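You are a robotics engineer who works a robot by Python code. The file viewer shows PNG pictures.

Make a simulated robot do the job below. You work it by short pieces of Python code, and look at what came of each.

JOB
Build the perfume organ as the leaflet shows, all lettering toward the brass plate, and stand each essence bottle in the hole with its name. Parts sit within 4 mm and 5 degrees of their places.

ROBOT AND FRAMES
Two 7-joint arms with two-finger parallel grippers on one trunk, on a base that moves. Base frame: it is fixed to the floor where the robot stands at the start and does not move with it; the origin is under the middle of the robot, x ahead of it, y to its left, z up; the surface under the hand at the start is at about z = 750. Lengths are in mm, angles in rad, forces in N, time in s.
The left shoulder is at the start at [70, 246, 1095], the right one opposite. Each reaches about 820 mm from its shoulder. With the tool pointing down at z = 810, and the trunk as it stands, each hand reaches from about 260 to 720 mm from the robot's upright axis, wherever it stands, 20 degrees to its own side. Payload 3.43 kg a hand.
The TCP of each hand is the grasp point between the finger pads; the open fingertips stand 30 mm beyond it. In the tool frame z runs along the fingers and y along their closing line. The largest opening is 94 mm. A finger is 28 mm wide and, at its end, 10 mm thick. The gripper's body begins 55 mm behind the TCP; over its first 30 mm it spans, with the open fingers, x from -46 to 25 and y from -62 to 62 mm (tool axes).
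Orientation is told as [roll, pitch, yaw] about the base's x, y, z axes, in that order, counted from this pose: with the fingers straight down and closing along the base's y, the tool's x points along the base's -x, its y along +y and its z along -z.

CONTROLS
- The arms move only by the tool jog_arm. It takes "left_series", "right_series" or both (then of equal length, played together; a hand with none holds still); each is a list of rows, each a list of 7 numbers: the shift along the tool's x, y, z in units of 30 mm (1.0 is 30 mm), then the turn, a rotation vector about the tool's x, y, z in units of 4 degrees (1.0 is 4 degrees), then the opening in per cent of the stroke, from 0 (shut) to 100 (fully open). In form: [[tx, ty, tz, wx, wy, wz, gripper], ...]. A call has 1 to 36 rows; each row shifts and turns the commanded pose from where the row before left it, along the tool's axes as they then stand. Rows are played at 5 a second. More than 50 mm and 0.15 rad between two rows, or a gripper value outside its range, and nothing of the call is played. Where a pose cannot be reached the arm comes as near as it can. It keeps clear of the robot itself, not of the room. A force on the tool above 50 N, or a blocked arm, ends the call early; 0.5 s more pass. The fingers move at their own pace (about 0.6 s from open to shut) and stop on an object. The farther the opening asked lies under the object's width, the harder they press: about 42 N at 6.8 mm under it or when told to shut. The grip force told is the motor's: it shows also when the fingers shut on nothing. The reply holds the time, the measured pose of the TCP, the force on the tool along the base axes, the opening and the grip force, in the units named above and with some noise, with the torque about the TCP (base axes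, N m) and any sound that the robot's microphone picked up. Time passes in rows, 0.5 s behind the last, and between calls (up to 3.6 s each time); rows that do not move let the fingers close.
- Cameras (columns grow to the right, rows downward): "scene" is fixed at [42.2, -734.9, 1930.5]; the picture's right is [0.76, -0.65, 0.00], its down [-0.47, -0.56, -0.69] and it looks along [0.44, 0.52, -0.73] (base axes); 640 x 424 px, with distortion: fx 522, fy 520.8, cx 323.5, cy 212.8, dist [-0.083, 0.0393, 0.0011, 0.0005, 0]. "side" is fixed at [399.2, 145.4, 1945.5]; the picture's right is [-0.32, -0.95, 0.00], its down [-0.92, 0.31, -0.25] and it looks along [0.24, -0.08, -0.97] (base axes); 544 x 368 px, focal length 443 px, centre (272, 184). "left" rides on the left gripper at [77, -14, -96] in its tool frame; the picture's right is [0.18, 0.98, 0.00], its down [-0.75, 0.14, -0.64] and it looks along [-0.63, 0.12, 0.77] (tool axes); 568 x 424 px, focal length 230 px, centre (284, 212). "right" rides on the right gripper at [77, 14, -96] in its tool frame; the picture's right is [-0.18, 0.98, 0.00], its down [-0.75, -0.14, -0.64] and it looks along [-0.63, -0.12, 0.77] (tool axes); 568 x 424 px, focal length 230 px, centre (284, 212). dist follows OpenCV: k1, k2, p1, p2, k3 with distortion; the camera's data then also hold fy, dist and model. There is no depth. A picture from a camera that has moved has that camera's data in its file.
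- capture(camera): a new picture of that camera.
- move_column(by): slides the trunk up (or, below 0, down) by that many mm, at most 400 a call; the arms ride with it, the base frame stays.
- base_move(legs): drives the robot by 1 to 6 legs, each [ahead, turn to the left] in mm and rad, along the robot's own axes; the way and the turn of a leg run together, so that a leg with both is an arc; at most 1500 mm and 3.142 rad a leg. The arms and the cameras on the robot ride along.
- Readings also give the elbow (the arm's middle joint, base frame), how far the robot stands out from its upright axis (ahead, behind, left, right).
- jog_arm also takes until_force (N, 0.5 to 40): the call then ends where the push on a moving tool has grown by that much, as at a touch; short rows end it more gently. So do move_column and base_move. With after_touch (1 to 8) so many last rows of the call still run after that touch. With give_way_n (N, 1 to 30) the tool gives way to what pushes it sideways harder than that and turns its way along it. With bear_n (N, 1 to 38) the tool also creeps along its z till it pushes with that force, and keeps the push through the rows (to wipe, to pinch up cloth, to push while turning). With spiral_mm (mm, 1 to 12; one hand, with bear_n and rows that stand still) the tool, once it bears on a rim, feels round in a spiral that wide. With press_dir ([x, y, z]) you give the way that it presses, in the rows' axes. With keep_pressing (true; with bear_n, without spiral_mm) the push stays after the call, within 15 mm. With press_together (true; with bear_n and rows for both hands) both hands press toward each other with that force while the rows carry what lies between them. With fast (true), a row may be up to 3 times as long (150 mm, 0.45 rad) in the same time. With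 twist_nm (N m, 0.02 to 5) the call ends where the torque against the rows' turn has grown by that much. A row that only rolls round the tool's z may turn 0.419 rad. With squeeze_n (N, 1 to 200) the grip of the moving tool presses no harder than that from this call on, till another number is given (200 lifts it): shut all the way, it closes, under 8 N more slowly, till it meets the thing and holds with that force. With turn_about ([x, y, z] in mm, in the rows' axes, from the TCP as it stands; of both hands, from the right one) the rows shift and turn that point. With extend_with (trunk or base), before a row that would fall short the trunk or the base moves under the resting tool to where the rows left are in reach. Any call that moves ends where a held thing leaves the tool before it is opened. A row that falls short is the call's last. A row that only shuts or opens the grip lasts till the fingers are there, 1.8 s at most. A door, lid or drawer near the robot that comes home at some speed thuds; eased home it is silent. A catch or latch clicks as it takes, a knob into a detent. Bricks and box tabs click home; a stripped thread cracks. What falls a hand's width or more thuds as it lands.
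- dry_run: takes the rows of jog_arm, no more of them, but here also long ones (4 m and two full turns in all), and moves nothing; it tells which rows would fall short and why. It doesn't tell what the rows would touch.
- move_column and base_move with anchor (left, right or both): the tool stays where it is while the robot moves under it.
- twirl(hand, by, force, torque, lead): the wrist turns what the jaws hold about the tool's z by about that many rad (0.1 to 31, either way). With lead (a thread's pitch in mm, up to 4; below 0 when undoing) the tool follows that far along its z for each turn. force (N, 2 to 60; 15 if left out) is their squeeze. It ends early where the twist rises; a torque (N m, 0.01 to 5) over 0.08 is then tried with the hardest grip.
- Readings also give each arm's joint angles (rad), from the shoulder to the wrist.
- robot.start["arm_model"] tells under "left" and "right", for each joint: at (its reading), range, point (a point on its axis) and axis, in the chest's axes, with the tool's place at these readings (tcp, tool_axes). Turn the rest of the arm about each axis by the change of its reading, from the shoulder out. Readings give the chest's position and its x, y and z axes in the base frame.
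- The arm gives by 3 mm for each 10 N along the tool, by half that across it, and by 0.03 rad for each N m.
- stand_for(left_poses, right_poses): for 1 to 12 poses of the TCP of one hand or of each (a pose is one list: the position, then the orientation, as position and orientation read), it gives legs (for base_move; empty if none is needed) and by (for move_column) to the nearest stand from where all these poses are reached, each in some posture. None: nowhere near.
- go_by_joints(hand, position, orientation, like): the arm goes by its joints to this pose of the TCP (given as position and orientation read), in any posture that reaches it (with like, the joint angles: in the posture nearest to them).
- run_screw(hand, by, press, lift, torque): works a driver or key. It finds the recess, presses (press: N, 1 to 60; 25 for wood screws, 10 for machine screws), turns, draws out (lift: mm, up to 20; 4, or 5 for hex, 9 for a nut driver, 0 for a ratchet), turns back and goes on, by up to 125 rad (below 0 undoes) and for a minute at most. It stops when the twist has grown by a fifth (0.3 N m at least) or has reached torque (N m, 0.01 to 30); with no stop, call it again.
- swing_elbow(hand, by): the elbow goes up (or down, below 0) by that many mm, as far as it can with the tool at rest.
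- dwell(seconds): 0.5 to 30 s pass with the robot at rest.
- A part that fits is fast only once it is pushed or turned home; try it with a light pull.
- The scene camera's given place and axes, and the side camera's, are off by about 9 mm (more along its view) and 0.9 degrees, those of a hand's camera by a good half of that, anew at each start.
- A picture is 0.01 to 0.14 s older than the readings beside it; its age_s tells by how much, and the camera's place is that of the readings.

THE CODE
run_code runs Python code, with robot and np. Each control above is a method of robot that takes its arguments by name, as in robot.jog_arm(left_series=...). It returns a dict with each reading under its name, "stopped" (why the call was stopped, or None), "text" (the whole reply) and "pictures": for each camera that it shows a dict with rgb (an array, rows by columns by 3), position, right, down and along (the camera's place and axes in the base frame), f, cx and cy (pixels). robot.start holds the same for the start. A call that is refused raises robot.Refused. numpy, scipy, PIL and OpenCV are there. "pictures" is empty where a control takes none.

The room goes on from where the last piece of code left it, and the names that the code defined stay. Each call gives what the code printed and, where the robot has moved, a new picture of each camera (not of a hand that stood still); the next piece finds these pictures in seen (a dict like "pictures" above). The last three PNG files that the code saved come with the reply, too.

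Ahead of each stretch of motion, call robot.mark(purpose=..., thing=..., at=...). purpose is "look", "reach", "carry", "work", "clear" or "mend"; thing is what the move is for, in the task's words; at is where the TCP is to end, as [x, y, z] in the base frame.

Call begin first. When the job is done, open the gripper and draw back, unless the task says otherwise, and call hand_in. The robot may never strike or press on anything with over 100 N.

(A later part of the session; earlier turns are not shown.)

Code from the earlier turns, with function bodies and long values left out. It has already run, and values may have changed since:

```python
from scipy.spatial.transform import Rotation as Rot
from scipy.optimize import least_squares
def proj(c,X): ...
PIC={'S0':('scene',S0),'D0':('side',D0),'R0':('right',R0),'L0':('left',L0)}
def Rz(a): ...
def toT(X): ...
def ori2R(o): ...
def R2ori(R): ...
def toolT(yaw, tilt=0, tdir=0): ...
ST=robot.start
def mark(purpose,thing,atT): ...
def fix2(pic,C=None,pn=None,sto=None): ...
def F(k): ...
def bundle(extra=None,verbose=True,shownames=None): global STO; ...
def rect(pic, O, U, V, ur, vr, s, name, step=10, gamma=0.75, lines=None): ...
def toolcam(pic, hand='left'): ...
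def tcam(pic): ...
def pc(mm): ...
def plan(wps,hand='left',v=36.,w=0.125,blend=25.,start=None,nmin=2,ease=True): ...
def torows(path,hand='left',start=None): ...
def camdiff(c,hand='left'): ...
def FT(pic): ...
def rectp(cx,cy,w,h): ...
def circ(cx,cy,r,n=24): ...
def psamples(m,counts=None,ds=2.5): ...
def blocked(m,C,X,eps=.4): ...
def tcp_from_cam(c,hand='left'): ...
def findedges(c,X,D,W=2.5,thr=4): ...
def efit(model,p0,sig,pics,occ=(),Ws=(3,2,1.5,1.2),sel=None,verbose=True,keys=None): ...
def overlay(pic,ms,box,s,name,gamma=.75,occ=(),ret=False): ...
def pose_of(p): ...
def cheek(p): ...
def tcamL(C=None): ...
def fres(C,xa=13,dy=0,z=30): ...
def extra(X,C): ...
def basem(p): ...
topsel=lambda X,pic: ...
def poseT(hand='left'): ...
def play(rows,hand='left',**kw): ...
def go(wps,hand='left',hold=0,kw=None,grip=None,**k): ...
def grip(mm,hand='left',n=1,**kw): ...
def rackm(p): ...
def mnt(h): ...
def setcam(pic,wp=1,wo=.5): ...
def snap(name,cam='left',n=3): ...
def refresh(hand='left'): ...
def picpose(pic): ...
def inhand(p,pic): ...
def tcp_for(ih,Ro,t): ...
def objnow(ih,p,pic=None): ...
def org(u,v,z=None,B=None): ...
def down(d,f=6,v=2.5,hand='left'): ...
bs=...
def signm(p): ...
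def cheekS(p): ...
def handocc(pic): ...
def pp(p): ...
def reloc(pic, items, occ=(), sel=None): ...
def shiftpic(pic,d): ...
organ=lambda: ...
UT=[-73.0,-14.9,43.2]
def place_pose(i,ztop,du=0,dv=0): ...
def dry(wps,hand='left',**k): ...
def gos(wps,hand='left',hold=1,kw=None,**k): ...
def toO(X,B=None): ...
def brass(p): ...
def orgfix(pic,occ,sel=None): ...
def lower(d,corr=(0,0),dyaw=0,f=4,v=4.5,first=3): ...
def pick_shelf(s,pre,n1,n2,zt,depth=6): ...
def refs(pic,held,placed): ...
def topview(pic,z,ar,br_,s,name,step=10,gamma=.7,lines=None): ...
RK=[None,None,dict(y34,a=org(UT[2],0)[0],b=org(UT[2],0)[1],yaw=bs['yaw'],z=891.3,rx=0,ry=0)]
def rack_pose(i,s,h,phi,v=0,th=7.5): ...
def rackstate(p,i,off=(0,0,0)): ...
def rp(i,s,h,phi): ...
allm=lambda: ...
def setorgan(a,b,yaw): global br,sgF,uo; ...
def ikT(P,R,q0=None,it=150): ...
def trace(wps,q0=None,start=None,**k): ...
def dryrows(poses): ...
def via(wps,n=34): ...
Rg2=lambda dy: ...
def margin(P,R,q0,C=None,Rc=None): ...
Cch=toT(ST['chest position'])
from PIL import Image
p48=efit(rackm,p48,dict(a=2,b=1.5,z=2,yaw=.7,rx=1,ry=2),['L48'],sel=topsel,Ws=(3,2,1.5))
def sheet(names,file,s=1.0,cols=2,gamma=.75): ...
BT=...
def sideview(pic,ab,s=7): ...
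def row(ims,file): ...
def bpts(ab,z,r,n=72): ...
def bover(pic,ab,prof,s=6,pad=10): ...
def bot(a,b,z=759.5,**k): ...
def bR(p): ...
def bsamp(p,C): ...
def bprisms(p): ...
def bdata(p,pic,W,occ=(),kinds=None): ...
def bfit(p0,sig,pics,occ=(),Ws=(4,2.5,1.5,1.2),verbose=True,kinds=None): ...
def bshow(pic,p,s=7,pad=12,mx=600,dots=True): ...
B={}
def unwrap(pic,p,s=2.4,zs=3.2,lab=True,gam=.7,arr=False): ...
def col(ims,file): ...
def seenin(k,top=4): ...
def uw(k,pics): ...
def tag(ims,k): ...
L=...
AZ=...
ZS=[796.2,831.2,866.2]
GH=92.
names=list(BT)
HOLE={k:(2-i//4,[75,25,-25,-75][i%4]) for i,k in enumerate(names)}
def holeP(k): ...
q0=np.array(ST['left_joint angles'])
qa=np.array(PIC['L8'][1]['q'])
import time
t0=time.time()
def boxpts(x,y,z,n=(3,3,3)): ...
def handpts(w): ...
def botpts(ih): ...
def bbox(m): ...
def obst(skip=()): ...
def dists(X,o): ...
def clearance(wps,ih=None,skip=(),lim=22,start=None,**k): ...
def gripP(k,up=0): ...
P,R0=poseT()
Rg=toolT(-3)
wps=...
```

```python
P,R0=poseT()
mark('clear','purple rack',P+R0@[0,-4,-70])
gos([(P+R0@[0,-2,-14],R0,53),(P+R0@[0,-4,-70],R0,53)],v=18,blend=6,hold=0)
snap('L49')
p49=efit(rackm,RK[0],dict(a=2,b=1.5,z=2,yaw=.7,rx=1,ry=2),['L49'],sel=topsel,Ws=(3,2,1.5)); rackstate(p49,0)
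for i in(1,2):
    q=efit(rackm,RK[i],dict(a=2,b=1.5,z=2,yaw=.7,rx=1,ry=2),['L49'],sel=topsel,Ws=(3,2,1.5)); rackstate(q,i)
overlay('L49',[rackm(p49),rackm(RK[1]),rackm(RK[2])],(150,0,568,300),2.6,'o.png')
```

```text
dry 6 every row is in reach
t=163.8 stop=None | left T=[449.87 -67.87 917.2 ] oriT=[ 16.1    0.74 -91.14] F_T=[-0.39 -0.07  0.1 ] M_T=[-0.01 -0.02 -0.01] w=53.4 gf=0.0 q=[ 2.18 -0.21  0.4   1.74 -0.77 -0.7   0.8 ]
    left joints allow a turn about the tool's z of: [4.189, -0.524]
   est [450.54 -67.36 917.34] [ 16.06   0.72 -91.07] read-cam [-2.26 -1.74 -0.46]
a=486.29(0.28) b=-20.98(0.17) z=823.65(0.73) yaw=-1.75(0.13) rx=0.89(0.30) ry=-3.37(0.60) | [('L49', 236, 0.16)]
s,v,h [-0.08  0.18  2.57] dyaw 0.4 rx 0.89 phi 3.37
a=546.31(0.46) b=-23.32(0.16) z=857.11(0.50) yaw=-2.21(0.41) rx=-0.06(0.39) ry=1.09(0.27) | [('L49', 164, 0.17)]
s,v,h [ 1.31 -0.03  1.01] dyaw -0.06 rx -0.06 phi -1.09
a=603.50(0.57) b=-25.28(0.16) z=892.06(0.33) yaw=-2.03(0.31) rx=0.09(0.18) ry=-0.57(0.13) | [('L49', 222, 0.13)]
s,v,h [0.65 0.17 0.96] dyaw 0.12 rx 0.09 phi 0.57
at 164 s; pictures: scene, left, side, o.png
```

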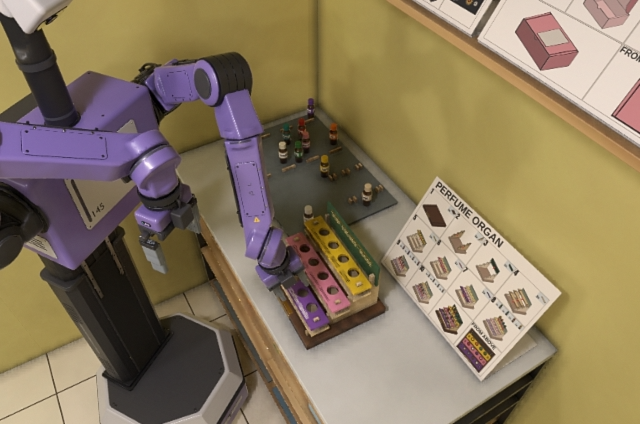

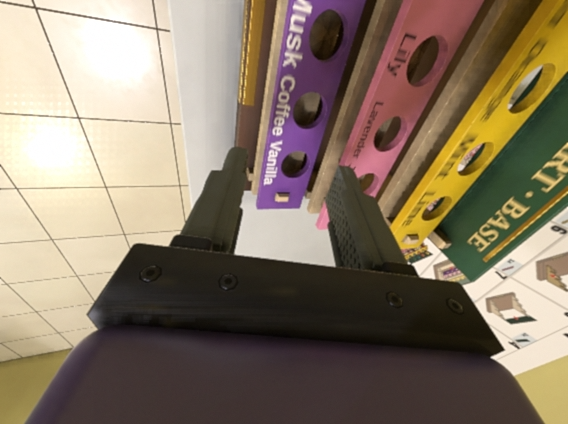

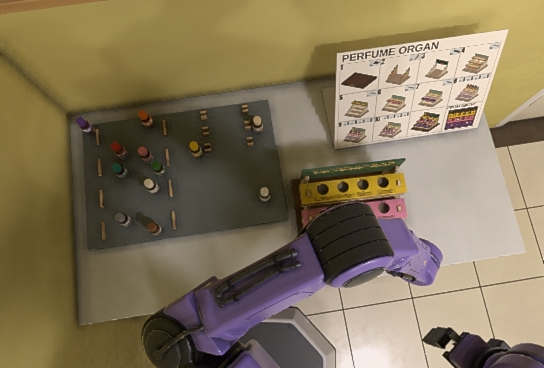

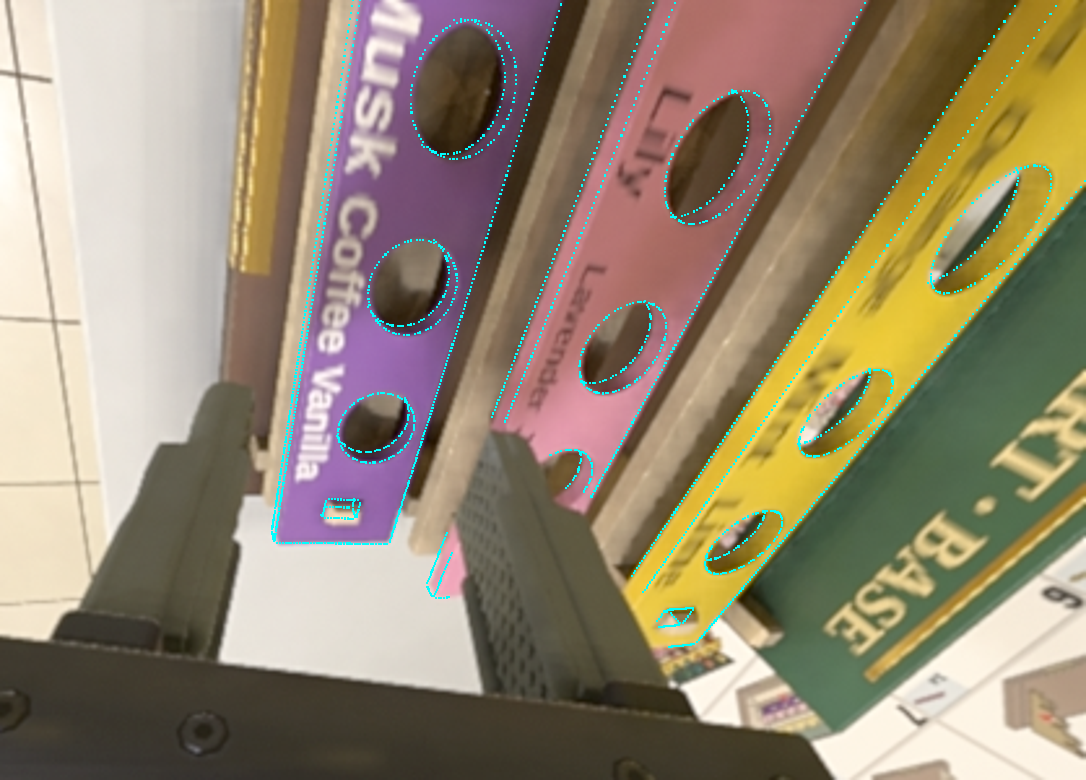

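```python
snap('S14','scene',10); snap('L49b','left',8)
for pics in (['S14'],['L49b'],['L48','L49b'],['L48','L49b','S14']):
    q=efit(rackm,RK[0],dict(a=2,b=1.5,z=2,yaw=.7,rx=1,ry=3),pics,sel=topsel,Ws=(2.5,1.8,1.2),occ=[rackm(RK[1])]); rackstate(q,0)
q=efit(rackm,RK[1],dict(a=2,b=1.5,z=2,yaw=.7,rx=1,ry=3),['L48','L49b','S14'],sel=topsel,Ws=(2.5,1.8,1.2)); rackstate(q,1)
Image.fromarray(np.asarray(PIC['S14'][1]['rgb']).astype(np.uint8)).crop((265,240,375,355)).resize((1100,1150),Image.BICUBIC).save('z2.png')
overlay('L49b',[rackm(RK[0])],(235,0,385,220),5,'o.png',gamma=.6)
Image.fromarray((255*(np.asarray(PIC['L49b'][1]['rgb'])/255.)**.6).astype(np.uint8)).crop((235,0,385,220)).resize((750,1100),Image.BICUBIC).save('z.png')
```

```text
a=486.48(0.67) b=-21.77(1.25) z=820.77(1.96) yaw=-1.64(0.30) rx=-0.85(0.70) ry=-3.30(3.14) | [('S14', 305, 0.1)]
s,v,h [ 0.14 -0.82 -0.32] dyaw 0.51 rx -0.85 phi 3.3
a=486.30(0.29) b=-20.92(0.17) z=823.56(0.73) yaw=-1.79(0.13) rx=0.82(0.30) ry=-3.46(0.61) | [('L49b', 222, 0.17)]
s,v,h [-0.05  0.23  2.48] dyaw 0.36 rx 0.82 phi 3.46
a=487.30(0.15) b=-21.09(0.13) z=823.27(0.38) yaw=-1.84(0.08) rx=0.75(0.17) ry=-2.27(0.44) | [('L48', 177, 0.18), ('L49b', 217, 0.36)]
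s,v,h [0.8  0.09 2.17] dyaw 0.31 rx 0.75 phi 2.27
a=487.31(0.14) b=-21.10(0.12) z=823.21(0.35) yaw=-1.85(0.07) rx=0.73(0.16) ry=-2.33(0.42) | [('L48', 177, 0.17), ('L49b', 218, 0.37), ('S14', 285, 0.07)]
s,v,h [0.82 0.07 2.12] dyaw 0.3 rx 0.73 phi 2.33
a=544.94(0.22) b=-22.78(0.13) z=858.65(0.19) yaw=-2.41(0.21) rx=-0.28(0.17) ry=1.01(0.14) | [('L48', 111, 0.22), ('L49b', 161, 0.32), ('S14', 340, 0.12)]
s,v,h [-0.07  0.43  2.55] dyaw -0.26 rx -0.28 phi -1.01
at 164 s; pictures: z2.png, o.png, z.png
```

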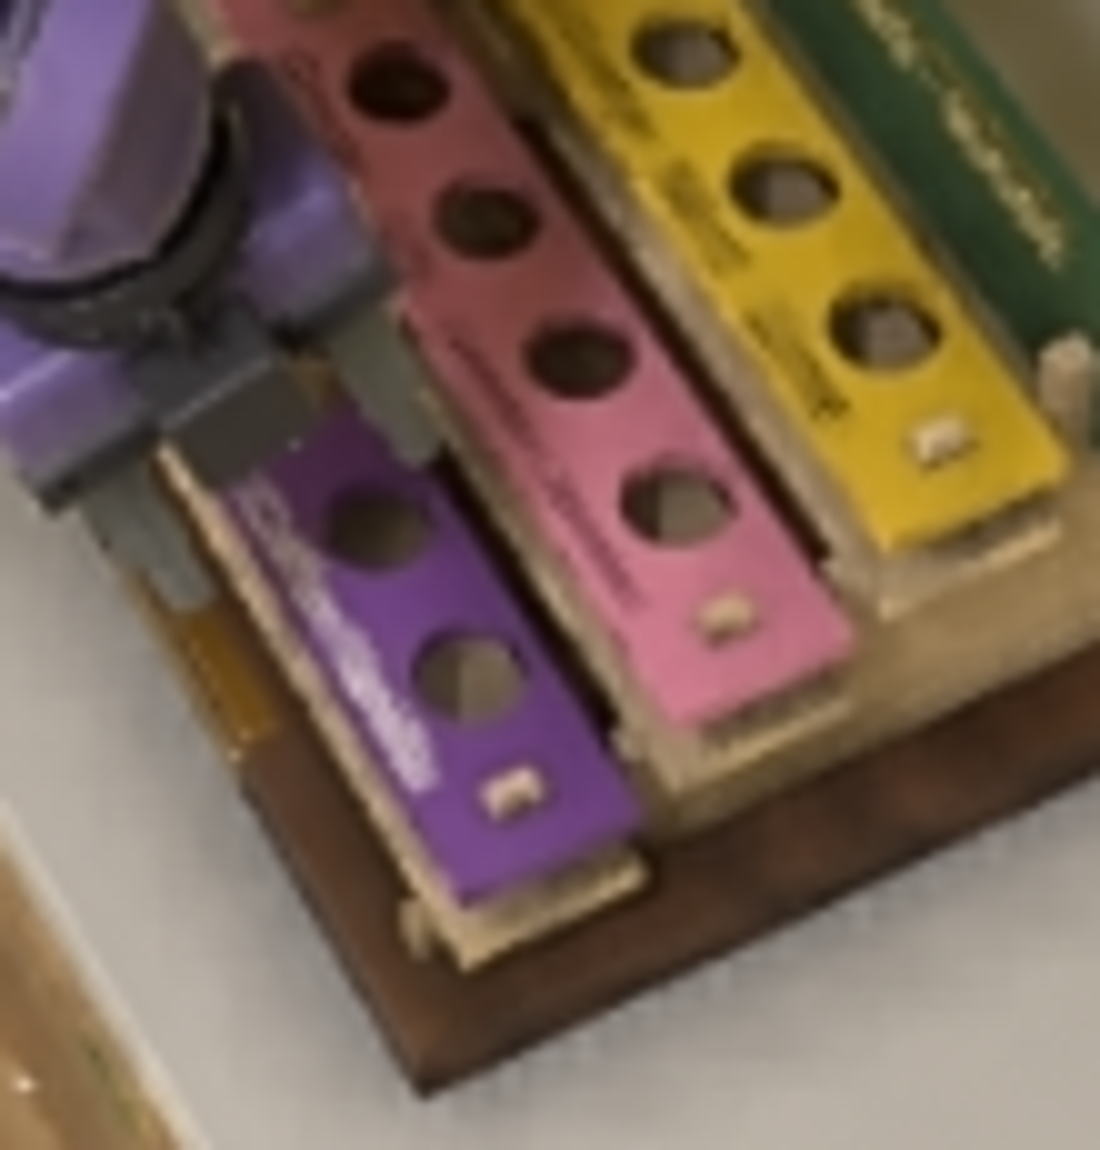

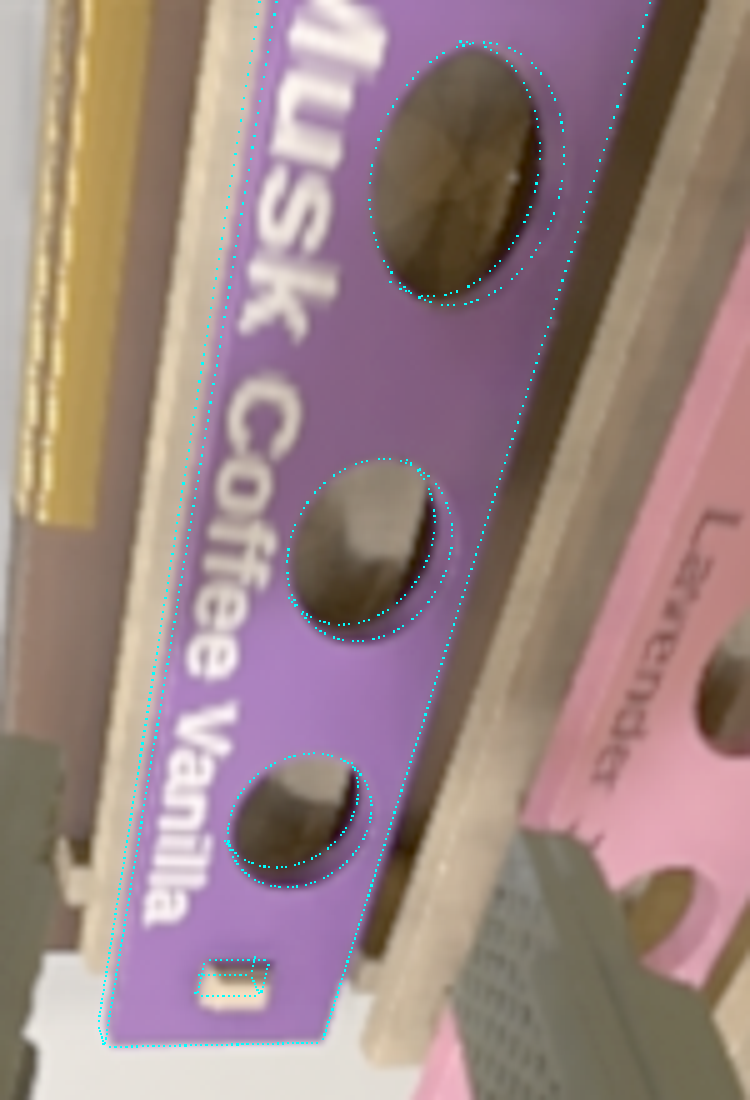

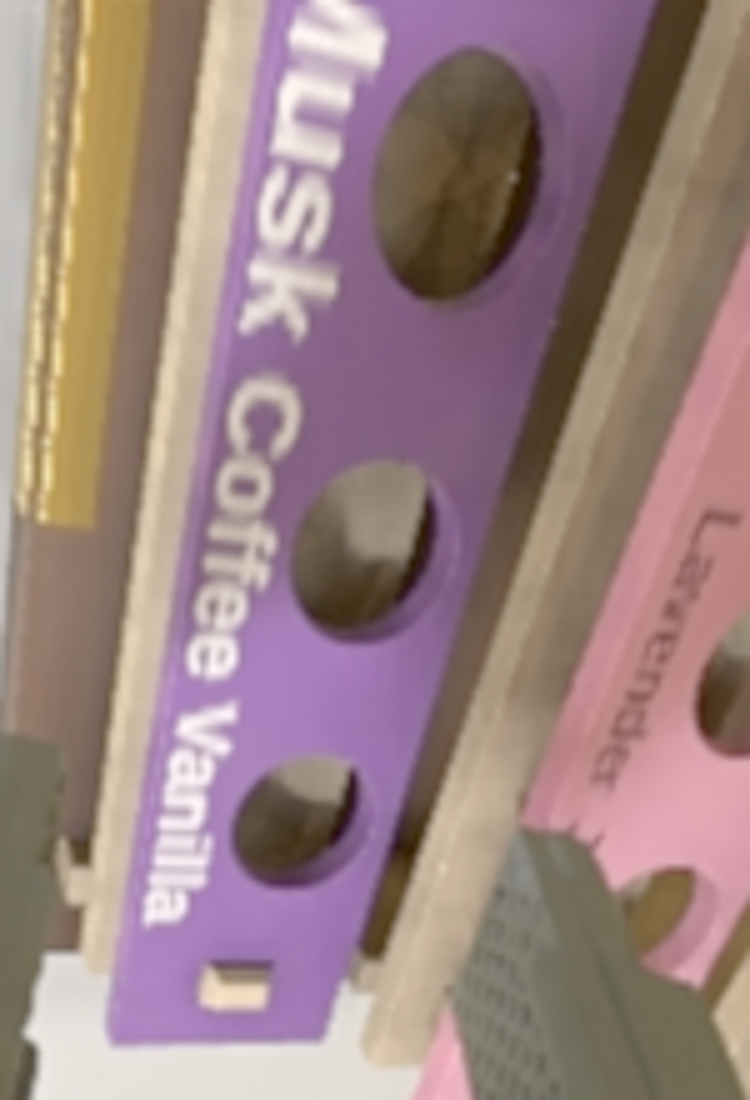

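```python
B['Lemon']=bot(796.7,357.9)
Rg=toolT(-3)
wps=[([540,35,1000],toolT(-75,5,0),46),([680,220,990],toolT(-35),40),(gripP('Lemon',80),Rg,40),(gripP('Lemon',35),Rg,40),(gripP('Lemon'),Rg,40)]
clearance(wps,v=36,blend=18)
mark('reach','Lemon bottle',gripP('Lemon'))
gos(wps,v=36,blend=18,hold=0)
def atgrip(k,name):
    snap(name); P,R=poseT()
    occ=[m for k2,p in B.items() if k2!=k and np.hypot(p['a']-B[k]['a'],p['b']-B[k]['b'])<130 for m in bprisms(p)]
    p=bfit(B[k],dict(a=2,b=2,z=.5),[name],occ=occ,Ws=(6,4,2.5,1.5,1.2))
    P,R=picpose(name); print('cap top in tool',(R.T@(np.array([p['a'],p['b'],p['z']+p['H']])-P)).round(2),'tool tilt',np.degrees(R[:2,2]).round(2))
    a=bshow(name,p,mx=500); u=unwrap(name,p); o=Image.new('RGB',(max(a.width,u.width),a.height+u.height)); o.paste(a,(0,0)); o.paste(u,(0,a.height)); o.save('o.png')
    return p
pg=atgrip('Lemon','L50')
snap('S15','scene',6); snap('D7','side',6)
for i in range(3):
    q=efit(rackm,RK[i],dict(a=2,b=1.5,z=2,yaw=.7,rx=1,ry=3),['S15','D7'],sel=topsel,Ws=(2,1.5,1.2),occ=[rackm(RK[j]) for j in range(3) if j!=i]); rackstate(q,i)
row([Image.fromarray(np.asarray(PIC['S15'][1]['rgb']).astype(np.uint8)).crop((255,195,395,355)).resize((770,880),Image.BICUBIC),Image.fromarray(np.asarray(PIC['D7'][1]['rgb']).astype(np.uint8)).crop((285,145,425,285)).resize((840,840),Image.BICUBIC)],'z.png')
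```

```text
rows 21 near: {'Lemon': (8.5, 22.8)}
dry 21 every row is in reach
t=168.5 stop=None | left T=[797.94 355.93 850.9 ] oriT=[-0.4  -0.06 -3.25] F_T=[ 0.46 -0.33 -0.2 ] M_T=[-0.01  0.02  0.04] w=40.9 gf=0.1 q=[ 2.41  1.1  -0.45  1.49 -0.48 -0.62  0.52]
    left joints allow a turn about the tool's z of: [3.84, -3.491]
   est [797.71 355.69 850.75] [-0.39 -0.07 -3.31] read-cam [0.72 0.86 0.49]
a=795.95(0.20) b=358.12(0.07) z=758.54(0.36) | [('L50', 119, 0.21)]
cap top in tool [ 1.92  2.42 13.29] tool tilt [ 0.05 -0.39]
a=488.40(0.22) b=-21.49(0.30) z=822.24(0.65) yaw=-2.16(0.16) rx=0.10(0.36) ry=4.45(1.54) | [('S15', 368, 0.09), ('D7', 369, 0.08)]
s,v,h [ 1.03 -0.35  1.16] dyaw -0.01 rx 0.1 phi -4.45
a=545.89(0.22) b=-23.51(0.28) z=856.48(0.59) yaw=-1.92(0.15) rx=0.45(0.36) ry=0.12(1.35) | [('S15', 372, 0.06), ('D7', 365, 0.07)]
s,v,h [ 1.02 -0.18  0.38] dyaw 0.23 rx 0.45 phi -0.12
a=603.31(0.24) b=-25.65(0.28) z=890.83(0.61) yaw=-2.03(0.15) rx=0.51(0.37) ry=-4.94(1.65) | [('S15', 359, 0.09), ('D7', 376, 0.06)]
s,v,h [ 1.05 -0.15 -0.24] dyaw 0.12 rx 0.51 phi 4.94
at 168 s; pictures: scene, left, side, o.png, z.png
```

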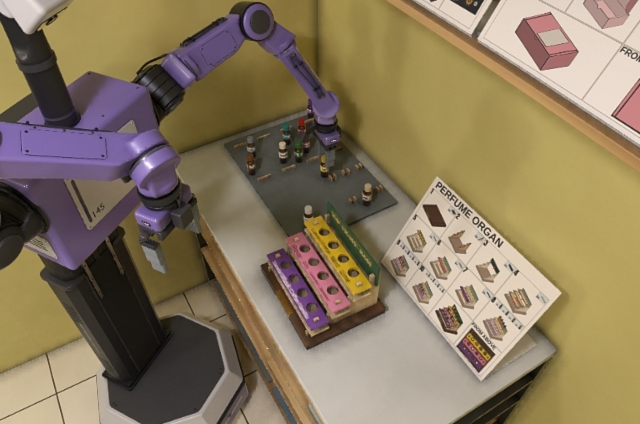

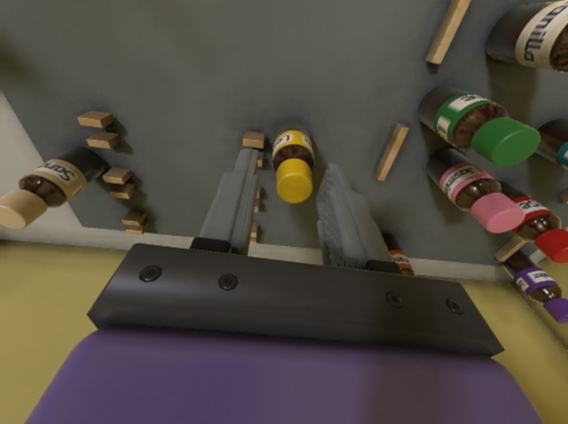

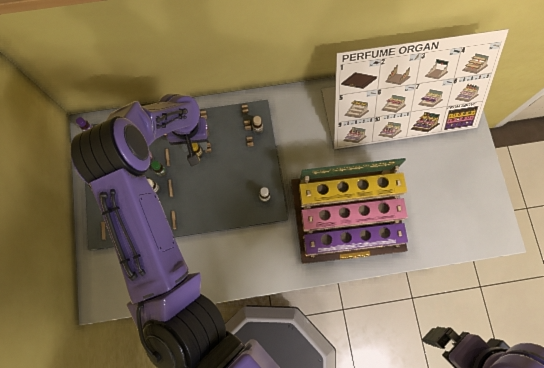

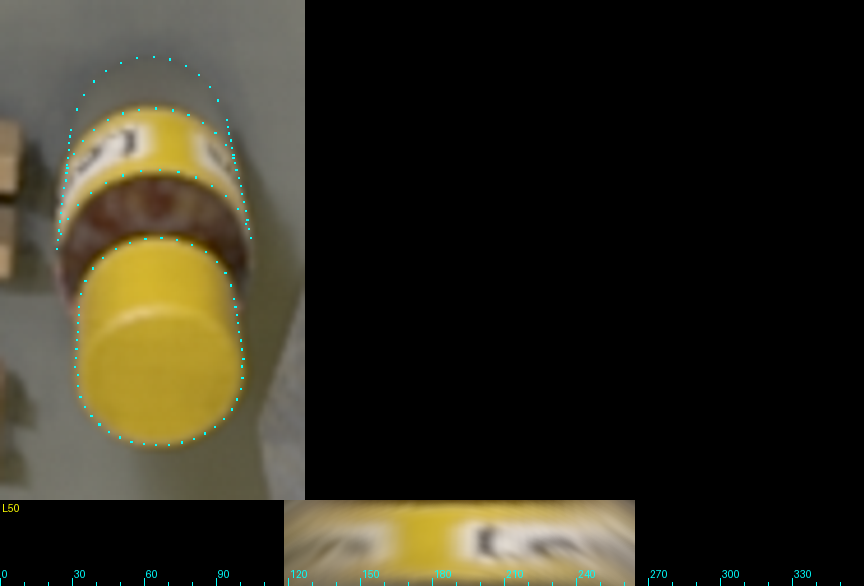

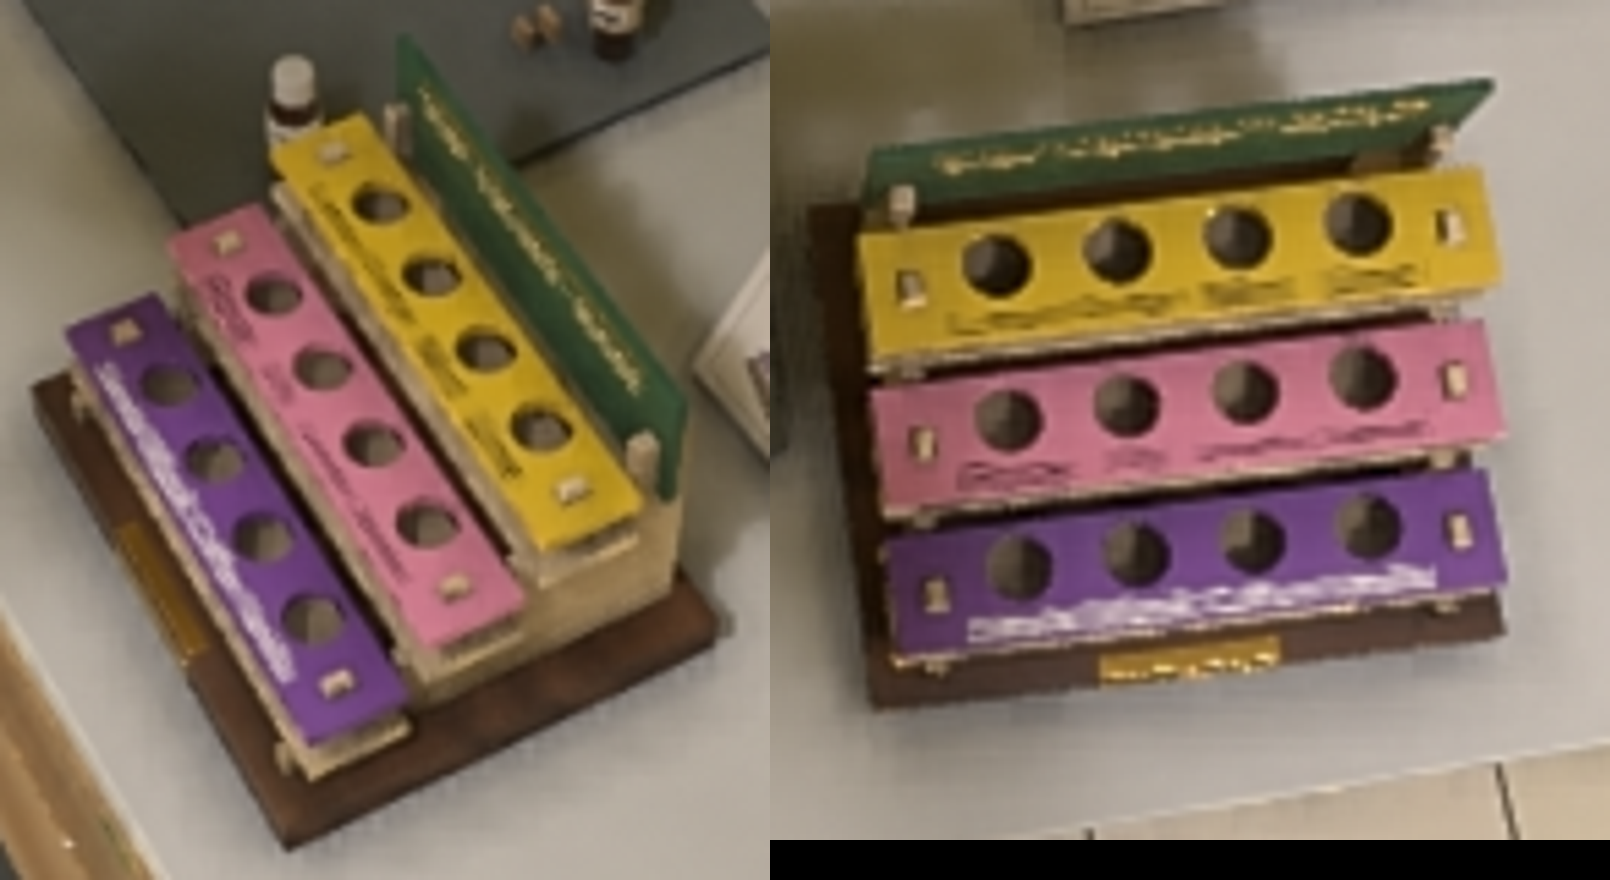

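```python
print('elbow',toT(np.array(ST['left_elbow'])) if 'left_elbow' in ST else [k for k in ST])
def closeon(k,p,name,sq=18):
    P,R=picpose(name); e=R.T@(np.array([p['a'],p['b'],p['z']+p['H']])-P)
    dx=e[0] if abs(e[0])>1 else 0; dy=e[1] if abs(e[1])>.6 else 0
    play([[dx/30,dy/30,0,0,0,0,pc(32)],[0,0,0,0,0,0,pc(26)],[0,0,0,0,0,0,0]],squeeze_n=sq)
    n2=name+'g'; snap(n2); P,R=picpose(n2)
    q=bfit(p,dict(a=1.5,b=1.5,z=.7,rx=.7,ry=.7),[n2],Ws=(4,2.5,1.5,1.2))
    ih=(R.T@bR(q),R.T@(np.array([q['a'],q['b'],q['z']])-P)); print('in hand: bottom',ih[1].round(2),'axis',np.degrees(ih[0][:2,2]).round(2),'cap top',(ih[1]+ih[0][:,2]*q['H']).round(2))
    bshow(n2,q,mx=600).save('o.png'); return q,ih
q,IH=closeon('Lemon',pg,'L50')
L=[]
for k in ('Rose','Lavender','Jasmine','Lime','Sandal','Vanilla','Orange'): L+=tag(uw(k,['L50']),k)
col(L,'a.png')
```

```text
elbow [ 616.91  417.92 1316.1 ]
t=169.8 stop=None | left T=[797.68 359.24 850.6 ] oriT=[-0.4   0.06 -3.25] F_T=[ 0.54  0.4  -0.1 ] M_T=[ 0.01  0.01 -0.01] w=19.7 gf=11.5 q=[ 2.42  1.1  -0.46  1.5  -0.48 -0.61  0.51]
    left joints allow a turn about the tool's z of: [3.84, -3.491]
   est [797.36 358.96 850.72] [-0.35  0.01 -3.28] read-cam [ 0.97  0.88 -0.47]
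a=797.20(0.27) b=359.33(0.23) z=757.26(0.79) rx=0.04(0.30) ry=0.33(0.38) | [('L50g', 71, 0.18)]
in hand: bottom [ 0.17  0.93 93.45] axis [-0.32 -0.36] cap top [-0.27  0.43 14.56]
at 170 s; pictures: scene, left, side, o.png, a.png
```

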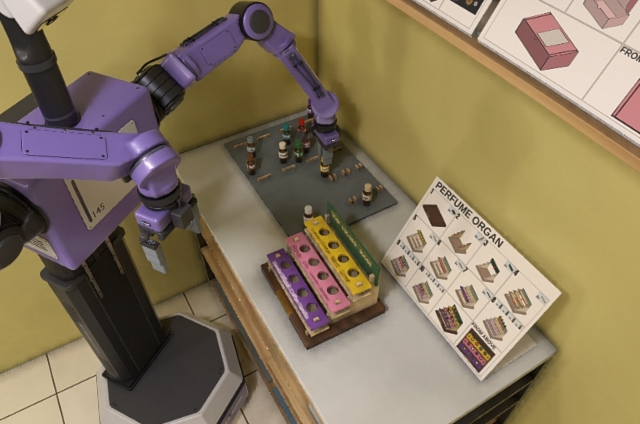

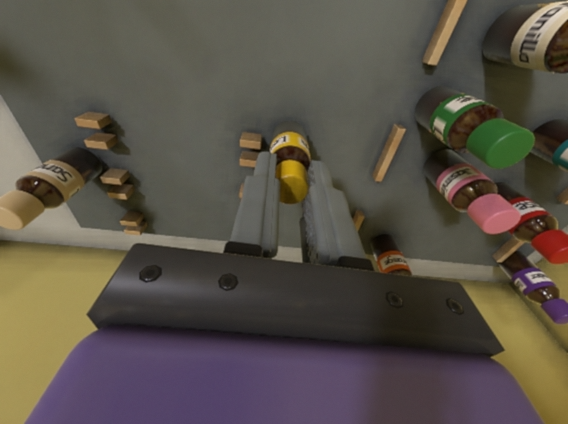

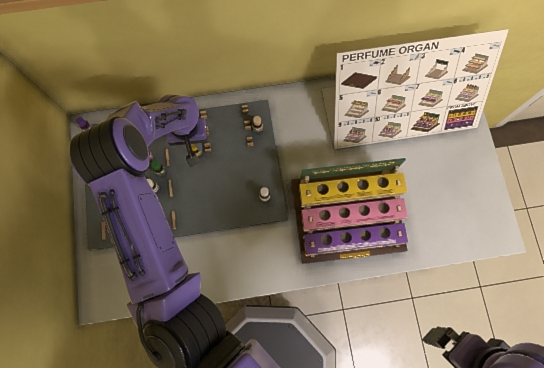

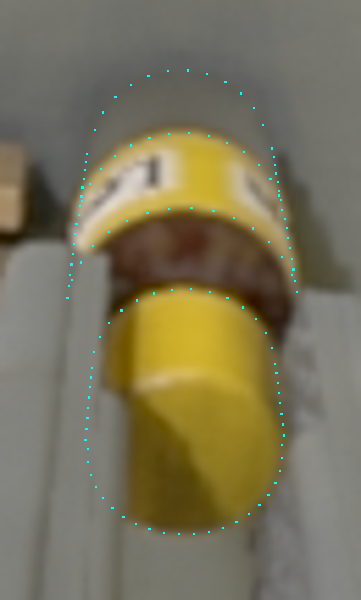

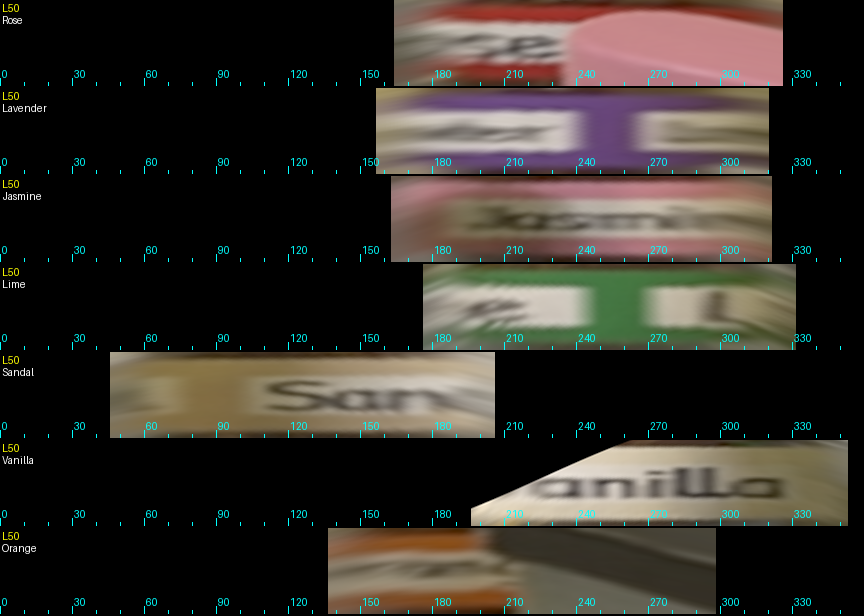

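```python
def ihfit(name,p,zs=.25):
    P,R=picpose(name); q=bfit(dict(p,z=759.5),dict(a=1.5,b=1.5,z=zs,rx=.3,ry=.3),[name],Ws=(3,2,1.5,1.2))
    ih=(R.T@bR(q),R.T@(np.array([q['a'],q['b'],q['z']])-P)); print('in hand: bottom',ih[1].round(2),'axis',np.degrees(ih[0][:2,2]).round(2),'cap top',(ih[1]+ih[0][:,2]*q['H']).round(2)); return q,ih
pq,_=ihfit('L50',pg); q,IH=ihfit('L50g',q)
for i in range(3):
    t=org(UT[i]+.9,-.1,0); RK[i]=dict(RK[i],a=t[0],b=t[1],yaw=-2.08)
AZ.update(Lemon=87,Lavender=162.5,Rose=2,Sandal=178,Lime=166.5,Vanilla=79)
def placepose(k,ih,h,rot,off=(0,0,0)):
    # bottle upright, turned by rot (deg) from how it stood, bottom h above the rack's top face
    t=holeP(k)+[0,0,h]+np.asarray(off,float); return tcp_for(ih,Rz(np.radians(rot)),t)
ROT=-89.1; k='Lemon'
P,R=poseT(); Ph,Rh=placepose(k,IH,7,ROT); print(Ph,np.degrees(R2ori(Rh)))
def mid(Ra,Rb,f): return Ra@Rot.from_rotvec(Rot.from_matrix(Ra.T@Rb).as_rotvec()*f).as_matrix()
wps=[(P+[0,0,60],R,None),([745,270,1010],mid(R,Rh,.35),None),([650,115,1062],mid(R,Rh,.85),None),(Ph+[-2,3,62],Rh,None),(Ph+[0,0,25],Rh,None),(Ph,Rh,None)]
clearance(wps,IH,skip=[k],v=34,blend=18)
mark('carry','Lemon bottle',placepose(k,IH,-25.6,ROT)[0])
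gos(wps,v=34,blend=18,hold=1)
def rackocc(i): return [rackm(RK[j]) for j in range(3) if j!=i]+organ()
def hover(k,name,ih,n=4,verbose=True):
    snap(name,n=n); P,R=picpose(name); i,v=HOLE[k]
    Ro=R@ih[0]; t=P+R@ih[1]; ax=Ro[:,2]; p0=bot(t[0],t[1],t[2],rx=np.degrees(-np.arcsin(ax[1])),ry=np.degrees(np.arcsin(ax[0])))
    p=bfit(p0,dict(a=.7,b=.7,z=.15,rx=.4,ry=.4),[name],Ws=(3,2,1.5,1.2),verbose=verbose)
    occ=bprisms(p)+[m for k2,b_ in B.items() if k2!=k and b_['b']<120 for m in bprisms(b_)]+rackocc(i)
    r=efit(rackm,RK[i],dict(a=2,b=2,z=.4,yaw=.25),[name],sel=lambda X,pic:topsel(X,pic)&(np.abs(X[:,1]-v)<70),occ=occ,Ws=(4,2.5,1.5,1.2),verbose=verbose)
    Rr,tr=pose_of(r); h=tr+Rr@[r['ho'],v,0]; e=np.array([p['a'],p['b'],p['z']])-h
    print('bottle-pred',(np.array([p['a'],p['b'],p['z']])-t).round(2),'tilt',round(p['rx'],2),round(p['ry'],2),'| hole-known',(h-holeP(k)).round(2),'| BOTTOM-HOLE',e.round(2))
    c=FT(name); uv=proj(c,np.vstack([bpts(h[:2],h[2],30),bsamp(p,c['position'])[0]])); box=(max(0,int(uv[:,0].min())),max(0,int(uv[:,1].min())),min(568,int(uv[:,0].max())),min(424,int(uv[:,1].max())))
    from PIL import ImageDraw
    im=Image.fromarray((255*(np.clip(c.get('f32',c['rgb']),0,255)/255.)**.75).astype(np.uint8)).crop(box); s=700/max(im.size); im=im.resize((int(im.width*s),int(im.height*s)),Image.BICUBIC); im2=im.copy(); d=ImageDraw.Draw(im2)
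    for X,cc in((bsamp(p,c['position'])[0],(0,255,255)),(bpts(h[:2],h[2],r['hr'],48),(255,0,0))):
        for u,w in (proj(c,X)-box[:2])*s: d.rectangle([u-.7,w-.7,u+.7,w+.7],fill=cc)
    row([im,im2],'o.png'); return e,p,h
e,pb,hh=hover(k,'L51',IH)
```

```text
a=795.99(0.21) b=357.95(0.18) z=758.62(0.45) rx=-0.15(0.17) ry=-0.07(0.23) | [('L50', 117, 0.21)]
in hand: bottom [ 1.96  2.77 92.1 ] axis [ 0.01 -0.24] cap top [ 1.98  2.45 13.21]
a=797.26(0.27) b=359.40(0.20) z=757.04(0.63) rx=0.06(0.22) ry=0.38(0.25) | [('L50g', 71, 0.19)]
in hand: bottom [ 0.1   1.   93.67] axis [-0.37 -0.39] cap top [-0.41  0.47 14.78]
[612.26  49.69 992.48] [ -0.39  -0.37 -92.38]
rows 19 near: {'rack2': (7.0, 19.0), 'sign': (17.9, 17.0), 'ten21': (18.0, 19.5)}
dry 19 every row is in reach
t=174.1 stop=None | left T=[613.22  48.92 992.5 ] oriT=[ -0.4   -0.17 -92.4 ] F_T=[-0.95 -0.37 -0.7 ] M_T=[ 0.03  0.02 -0.01] w=19.7 gf=16.5 q=[ 2.46  0.42  0.1   1.91 -0.46 -0.75 -0.09]
    left joints allow a turn about the tool's z of: [3.491, -4.014]
   est [613.25  49.34 992.24] [ -0.4   -0.18 -92.38] read-cam [-0.13 -1.37  0.85]
a=613.36(0.20) b=49.26(0.19) z=898.58(0.15) rx=0.39(0.21) ry=0.43(0.33) | [('L51', 69, 0.21)]
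a=604.22(0.20) b=-24.49(0.09) z=893.33(0.51) yaw=-2.16(0.12) | [('L51', 101, 0.12)]
bottle-pred [-0.24  0.13  0.01] tilt 0.39 0.43 | hole-known [0.51 1.05 1.53] | BOTTOM-HOLE [ 0.23 -0.97  5.25]
at 174 s; pictures: scene, left, side, o.png
```

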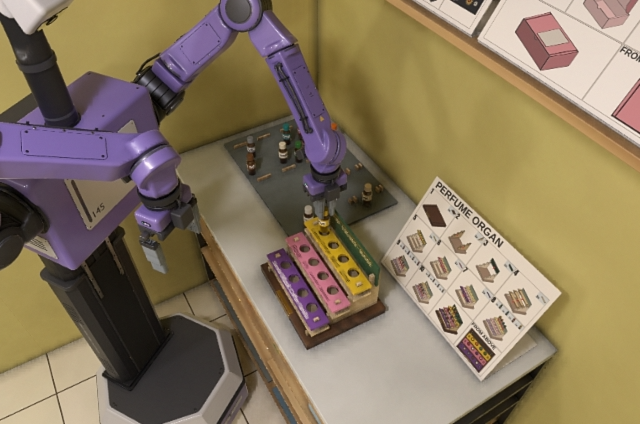

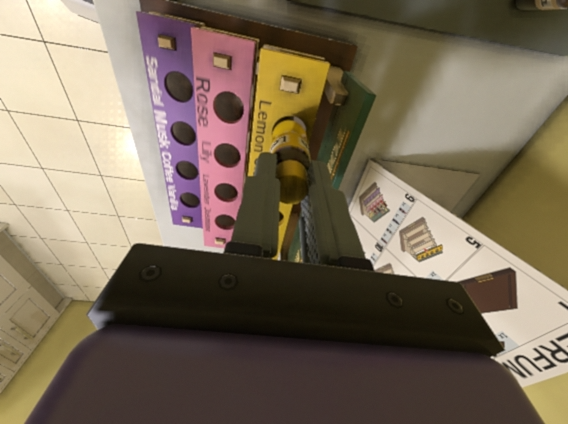

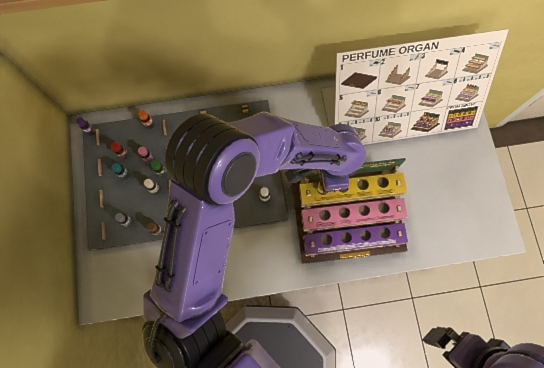

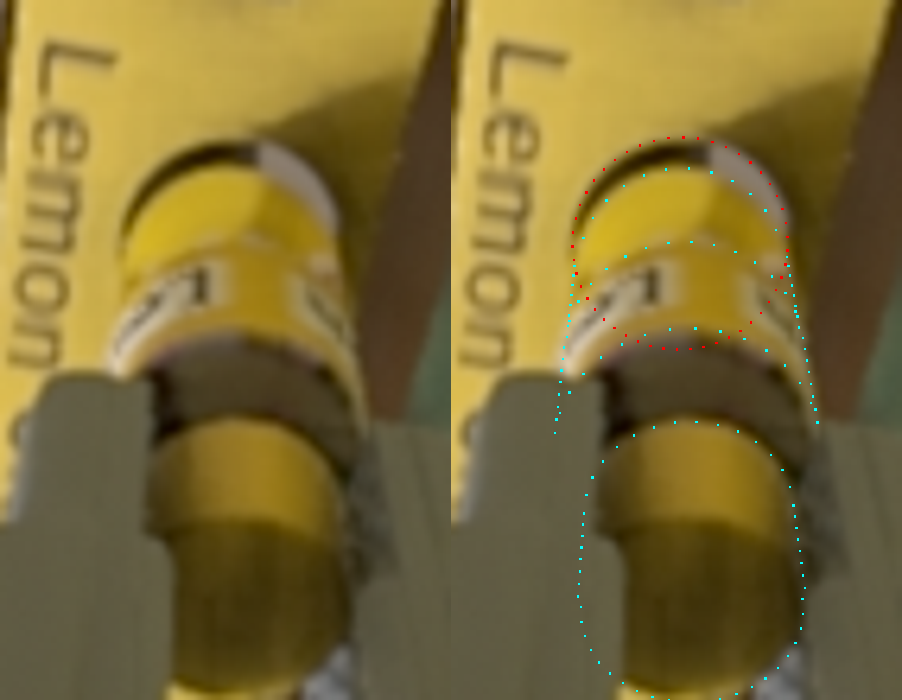

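```python
def ihfit(name,p):
    P,R=picpose(name); q=bfit(dict(p,z=759.5),dict(a=1.5,b=1.5,rx=.25,ry=.25),[name],Ws=(3,2,1.5,1.2))
    ih=(R.T@bR(q),R.T@(np.array([q['a'],q['b'],q['z']])-P)); print('in hand: bottom',ih[1].round(2),'axis',np.degrees(ih[0][:2,2]).round(2),'cap top',(ih[1]+ih[0][:,2]*q['H']).round(2)); return q,ih
pq,_=ihfit('L50',pg); q,IH=ihfit('L50g',pq)
def hover(k,name,ih,n=4,verbose=True,new=True):
    if new: snap(name,n=n)
    P,R=picpose(name); i,v=HOLE[k]
    Ro=R@ih[0]; t=P+R@ih[1]; ax=Ro[:,2]; p0=bot(t[0],t[1],t[2],rx=np.degrees(-np.arcsin(ax[1])),ry=np.degrees(np.arcsin(ax[0])))
    p=bfit(p0,dict(a=.7,b=.7,rx=.4,ry=.4),[name],Ws=(3,2,1.5,1.2),verbose=verbose)
    occ=bprisms(p)+[m for k2,b_ in B.items() if k2!=k and b_['b']<120 for m in bprisms(b_)]+rackocc(i)
    r=efit(rackm,RK[i],dict(a=2,b=2,yaw=.2),[name],sel=lambda X,pic:topsel(X,pic)&(np.abs(X[:,1]-v)<70),occ=occ,Ws=(4,2.5,1.5,1.2),verbose=verbose)
    Rr,tr=pose_of(r); h=tr+Rr@[r['ho'],v,0]; e=np.array([p['a'],p['b'],p['z']])-h
    # local: near rim of the hole against the near rim of the bottle's foot
    c=FT(name); az=np.arctan2(*(c['position']-h)[1::-1]); th=az+np.linspace(-1.35,1.35,31); D=np.c_[-np.sin(th),np.cos(th),0*th]; U=np.c_[np.cos(th),np.sin(th),0*th]
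    def cf(c0,rad):
        c1=c0.copy()
        for W in(1.5,1.):
            ed,nn,w=findedges(c,c1+U*rad,D,W); s=least_squares(lambda x:np.r_[((proj(c,c0+[x[0],x[1],0]+U*rad)-ed)*nn).sum(1)*w/.3,x/1.5],[0,0],loss='cauchy'); c1=c0+[*s.x,0]
        return c1
    h2=cf(h,r['hr']); b2=cf(np.array([p['a'],p['b'],p['z']+.4]),13.6)
    print('bottle-pred',(np.array([p['a'],p['b'],p['z']])-t).round(2),'tilt',round(p['rx'],2),round(p['ry'],2),'| hole-known',(h-holeP(k)).round(2),(h2-holeP(k)).round(2),'| BOTTOM-HOLE',e.round(2),'local',(b2-h2)[:2].round(2))
    uv=proj(c,np.vstack([bpts(h[:2],h[2],30),bsamp(p,c['position'])[0]])); box=(max(0,int(uv[:,0].min())),max(0,int(uv[:,1].min())),min(568,int(uv[:,0].max())),min(424,int(uv[:,1].max())))
    from PIL import ImageDraw
    im=Image.fromarray((255*(np.clip(c.get('f32',c['rgb']),0,255)/255.)**.75).astype(np.uint8)).crop(box); s=600/max(im.size); im=im.resize((int(im.width*s),int(im.height*s)),Image.BICUBIC); im2=im.copy(); d=ImageDraw.Draw(im2)
    for X,cc in((bsamp(p,c['position'])[0],(0,255,255)),(bpts(h[:2],h[2],r['hr'],48),(255,0,0))):
        for u,w in (proj(c,X)-box[:2])*s: d.rectangle([u-.7,w-.7,u+.7,w+.7],fill=cc)
    row([im,im2],'o.png'); return np.r_[(e[:2]+(b2-h2)[:2])/2,e[2]],p,h
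e,pb,hh=hover(k,'L51',IH,new=False)
snap('S16','scene',10)
ps=bfit(pb,dict(a=2,b=2),['S16'],kinds=['l0','l1','ls','cb']); rs=efit(rackm,RK[2],dict(a=2,b=2,yaw=.2),['S16'],sel=topsel,occ=bprisms(pb)+rackocc(2),Ws=(2,1.5,1.2))
print(ps['a']-rs['a']-(holeP(k)[0]-RK[2]['a']),ps['b']-rs['b']-(holeP(k)[1]-RK[2]['b']))
```

```text
a=795.82(0.23) b=357.91(0.17) rx=-0.10(0.15) ry=-0.37(0.23) | [('L50', 117, 0.2)]
in hand: bottom [ 2.13  2.72 91.23] axis [ 0.31 -0.31] cap top [ 2.55  2.3  12.33]
a=796.75(0.19) b=359.07(0.20) rx=0.04(0.26) ry=-0.31(0.20) | [('L50g', 70, 0.21)]
in hand: bottom [ 0.59  0.63 91.22] axis [ 0.31 -0.41] cap top [ 1.03  0.07 12.32]
a=613.33(0.17) b=49.80(0.20) rx=-0.28(0.21) ry=0.08(0.24) | [('L51', 68, 0.19)]
a=604.03(0.21) b=-24.64(0.08) yaw=-2.28(0.13) | [('L51', 102, 0.18)]
bottle-pred [0.07 0.16 0.  ] tilt -0.28 0.08 | hole-known [0.47 0.88 0.  ] [1.1  0.59 0.  ] | BOTTOM-HOLE [ 0.24 -0.25  9.22] local [-0.88  0.19]
a=612.47(0.88) b=49.51(0.86) | [('S16', 49, 0.07)]
a=602.92(0.31) b=-26.64(0.51) yaw=-1.87(0.25) | [('S16', 323, 0.13)]
0.7572753082981762 1.423384418616962
at 174 s; pictures: o.png
```

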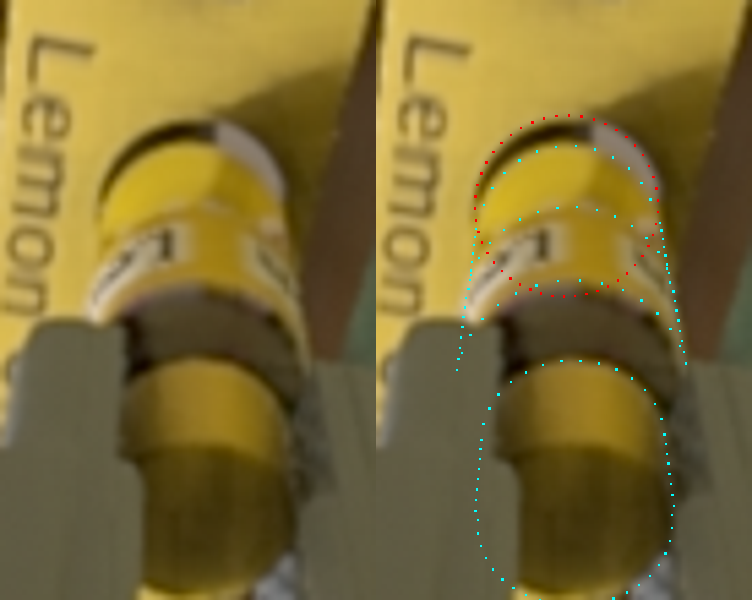

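```python
def insert(k,e,f=3.,extra=.3,v=5.,first=None):
    P,R=poseT(); i=HOLE[k][0]; d=e[2]+RK[i]['z']-ZS[i]+extra; c=np.array([-e[0],-e[1],0.])
    wps=[(P+c+[0,0,-max(e[2]-3.5,.5)],R,None),(P+c+[0,0,-d],R,None)]
    go(wps,v=v,blend=0,ease=False,kw=dict(until_force=f))
    P2,R2=poseT(); t=P2+R2@IH[1]; print('foot above shelf',round(t[2]-ZS[i],2),'moved',(P2-P).round(2),'asked',c[:2].round(2)); return t
t=insert(k,e)
snap('L52'); Image.fromarray(np.asarray(PIC['L52'][1]['rgb']).astype(np.uint8)).crop((230,80,360,220)).resize((780,840),Image.BICUBIC).save('z.png')
```

```text
t=176.5 stop=stopped in row 8 (left hand): the force on the tool changed by as much as was asked; the commanded pose now lies on the row's line, as far along as the tool got | left T=[613.15  48.2  957.6 ] oriT=[ -0.52  -0.11 -92.34] F_T=[-0.79 -0.13  0.8 ] M_T=[ 0.02  0.01 -0.03] w=19.7 gf=16.2 q=[ 2.36  0.4   0.1   1.88 -0.5  -0.67 -0.1 ]
    left joints allow a turn about the tool's z of: [3.491, -4.189] / stopped in row 8 (left hand): the force on the tool changed by as much as was asked; the commanded pose now lies on the row's line, as far along as the tool got
   est [613.39  48.8  957.83] [ -0.49  -0.15 -92.32] read-cam [-0.9  -1.94 -0.83]
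foot above shelf 0.41 moved [  0.14  -0.54 -34.41] asked [0.32 0.03]
at 177 s; pictures: scene, left, side, z.png
```

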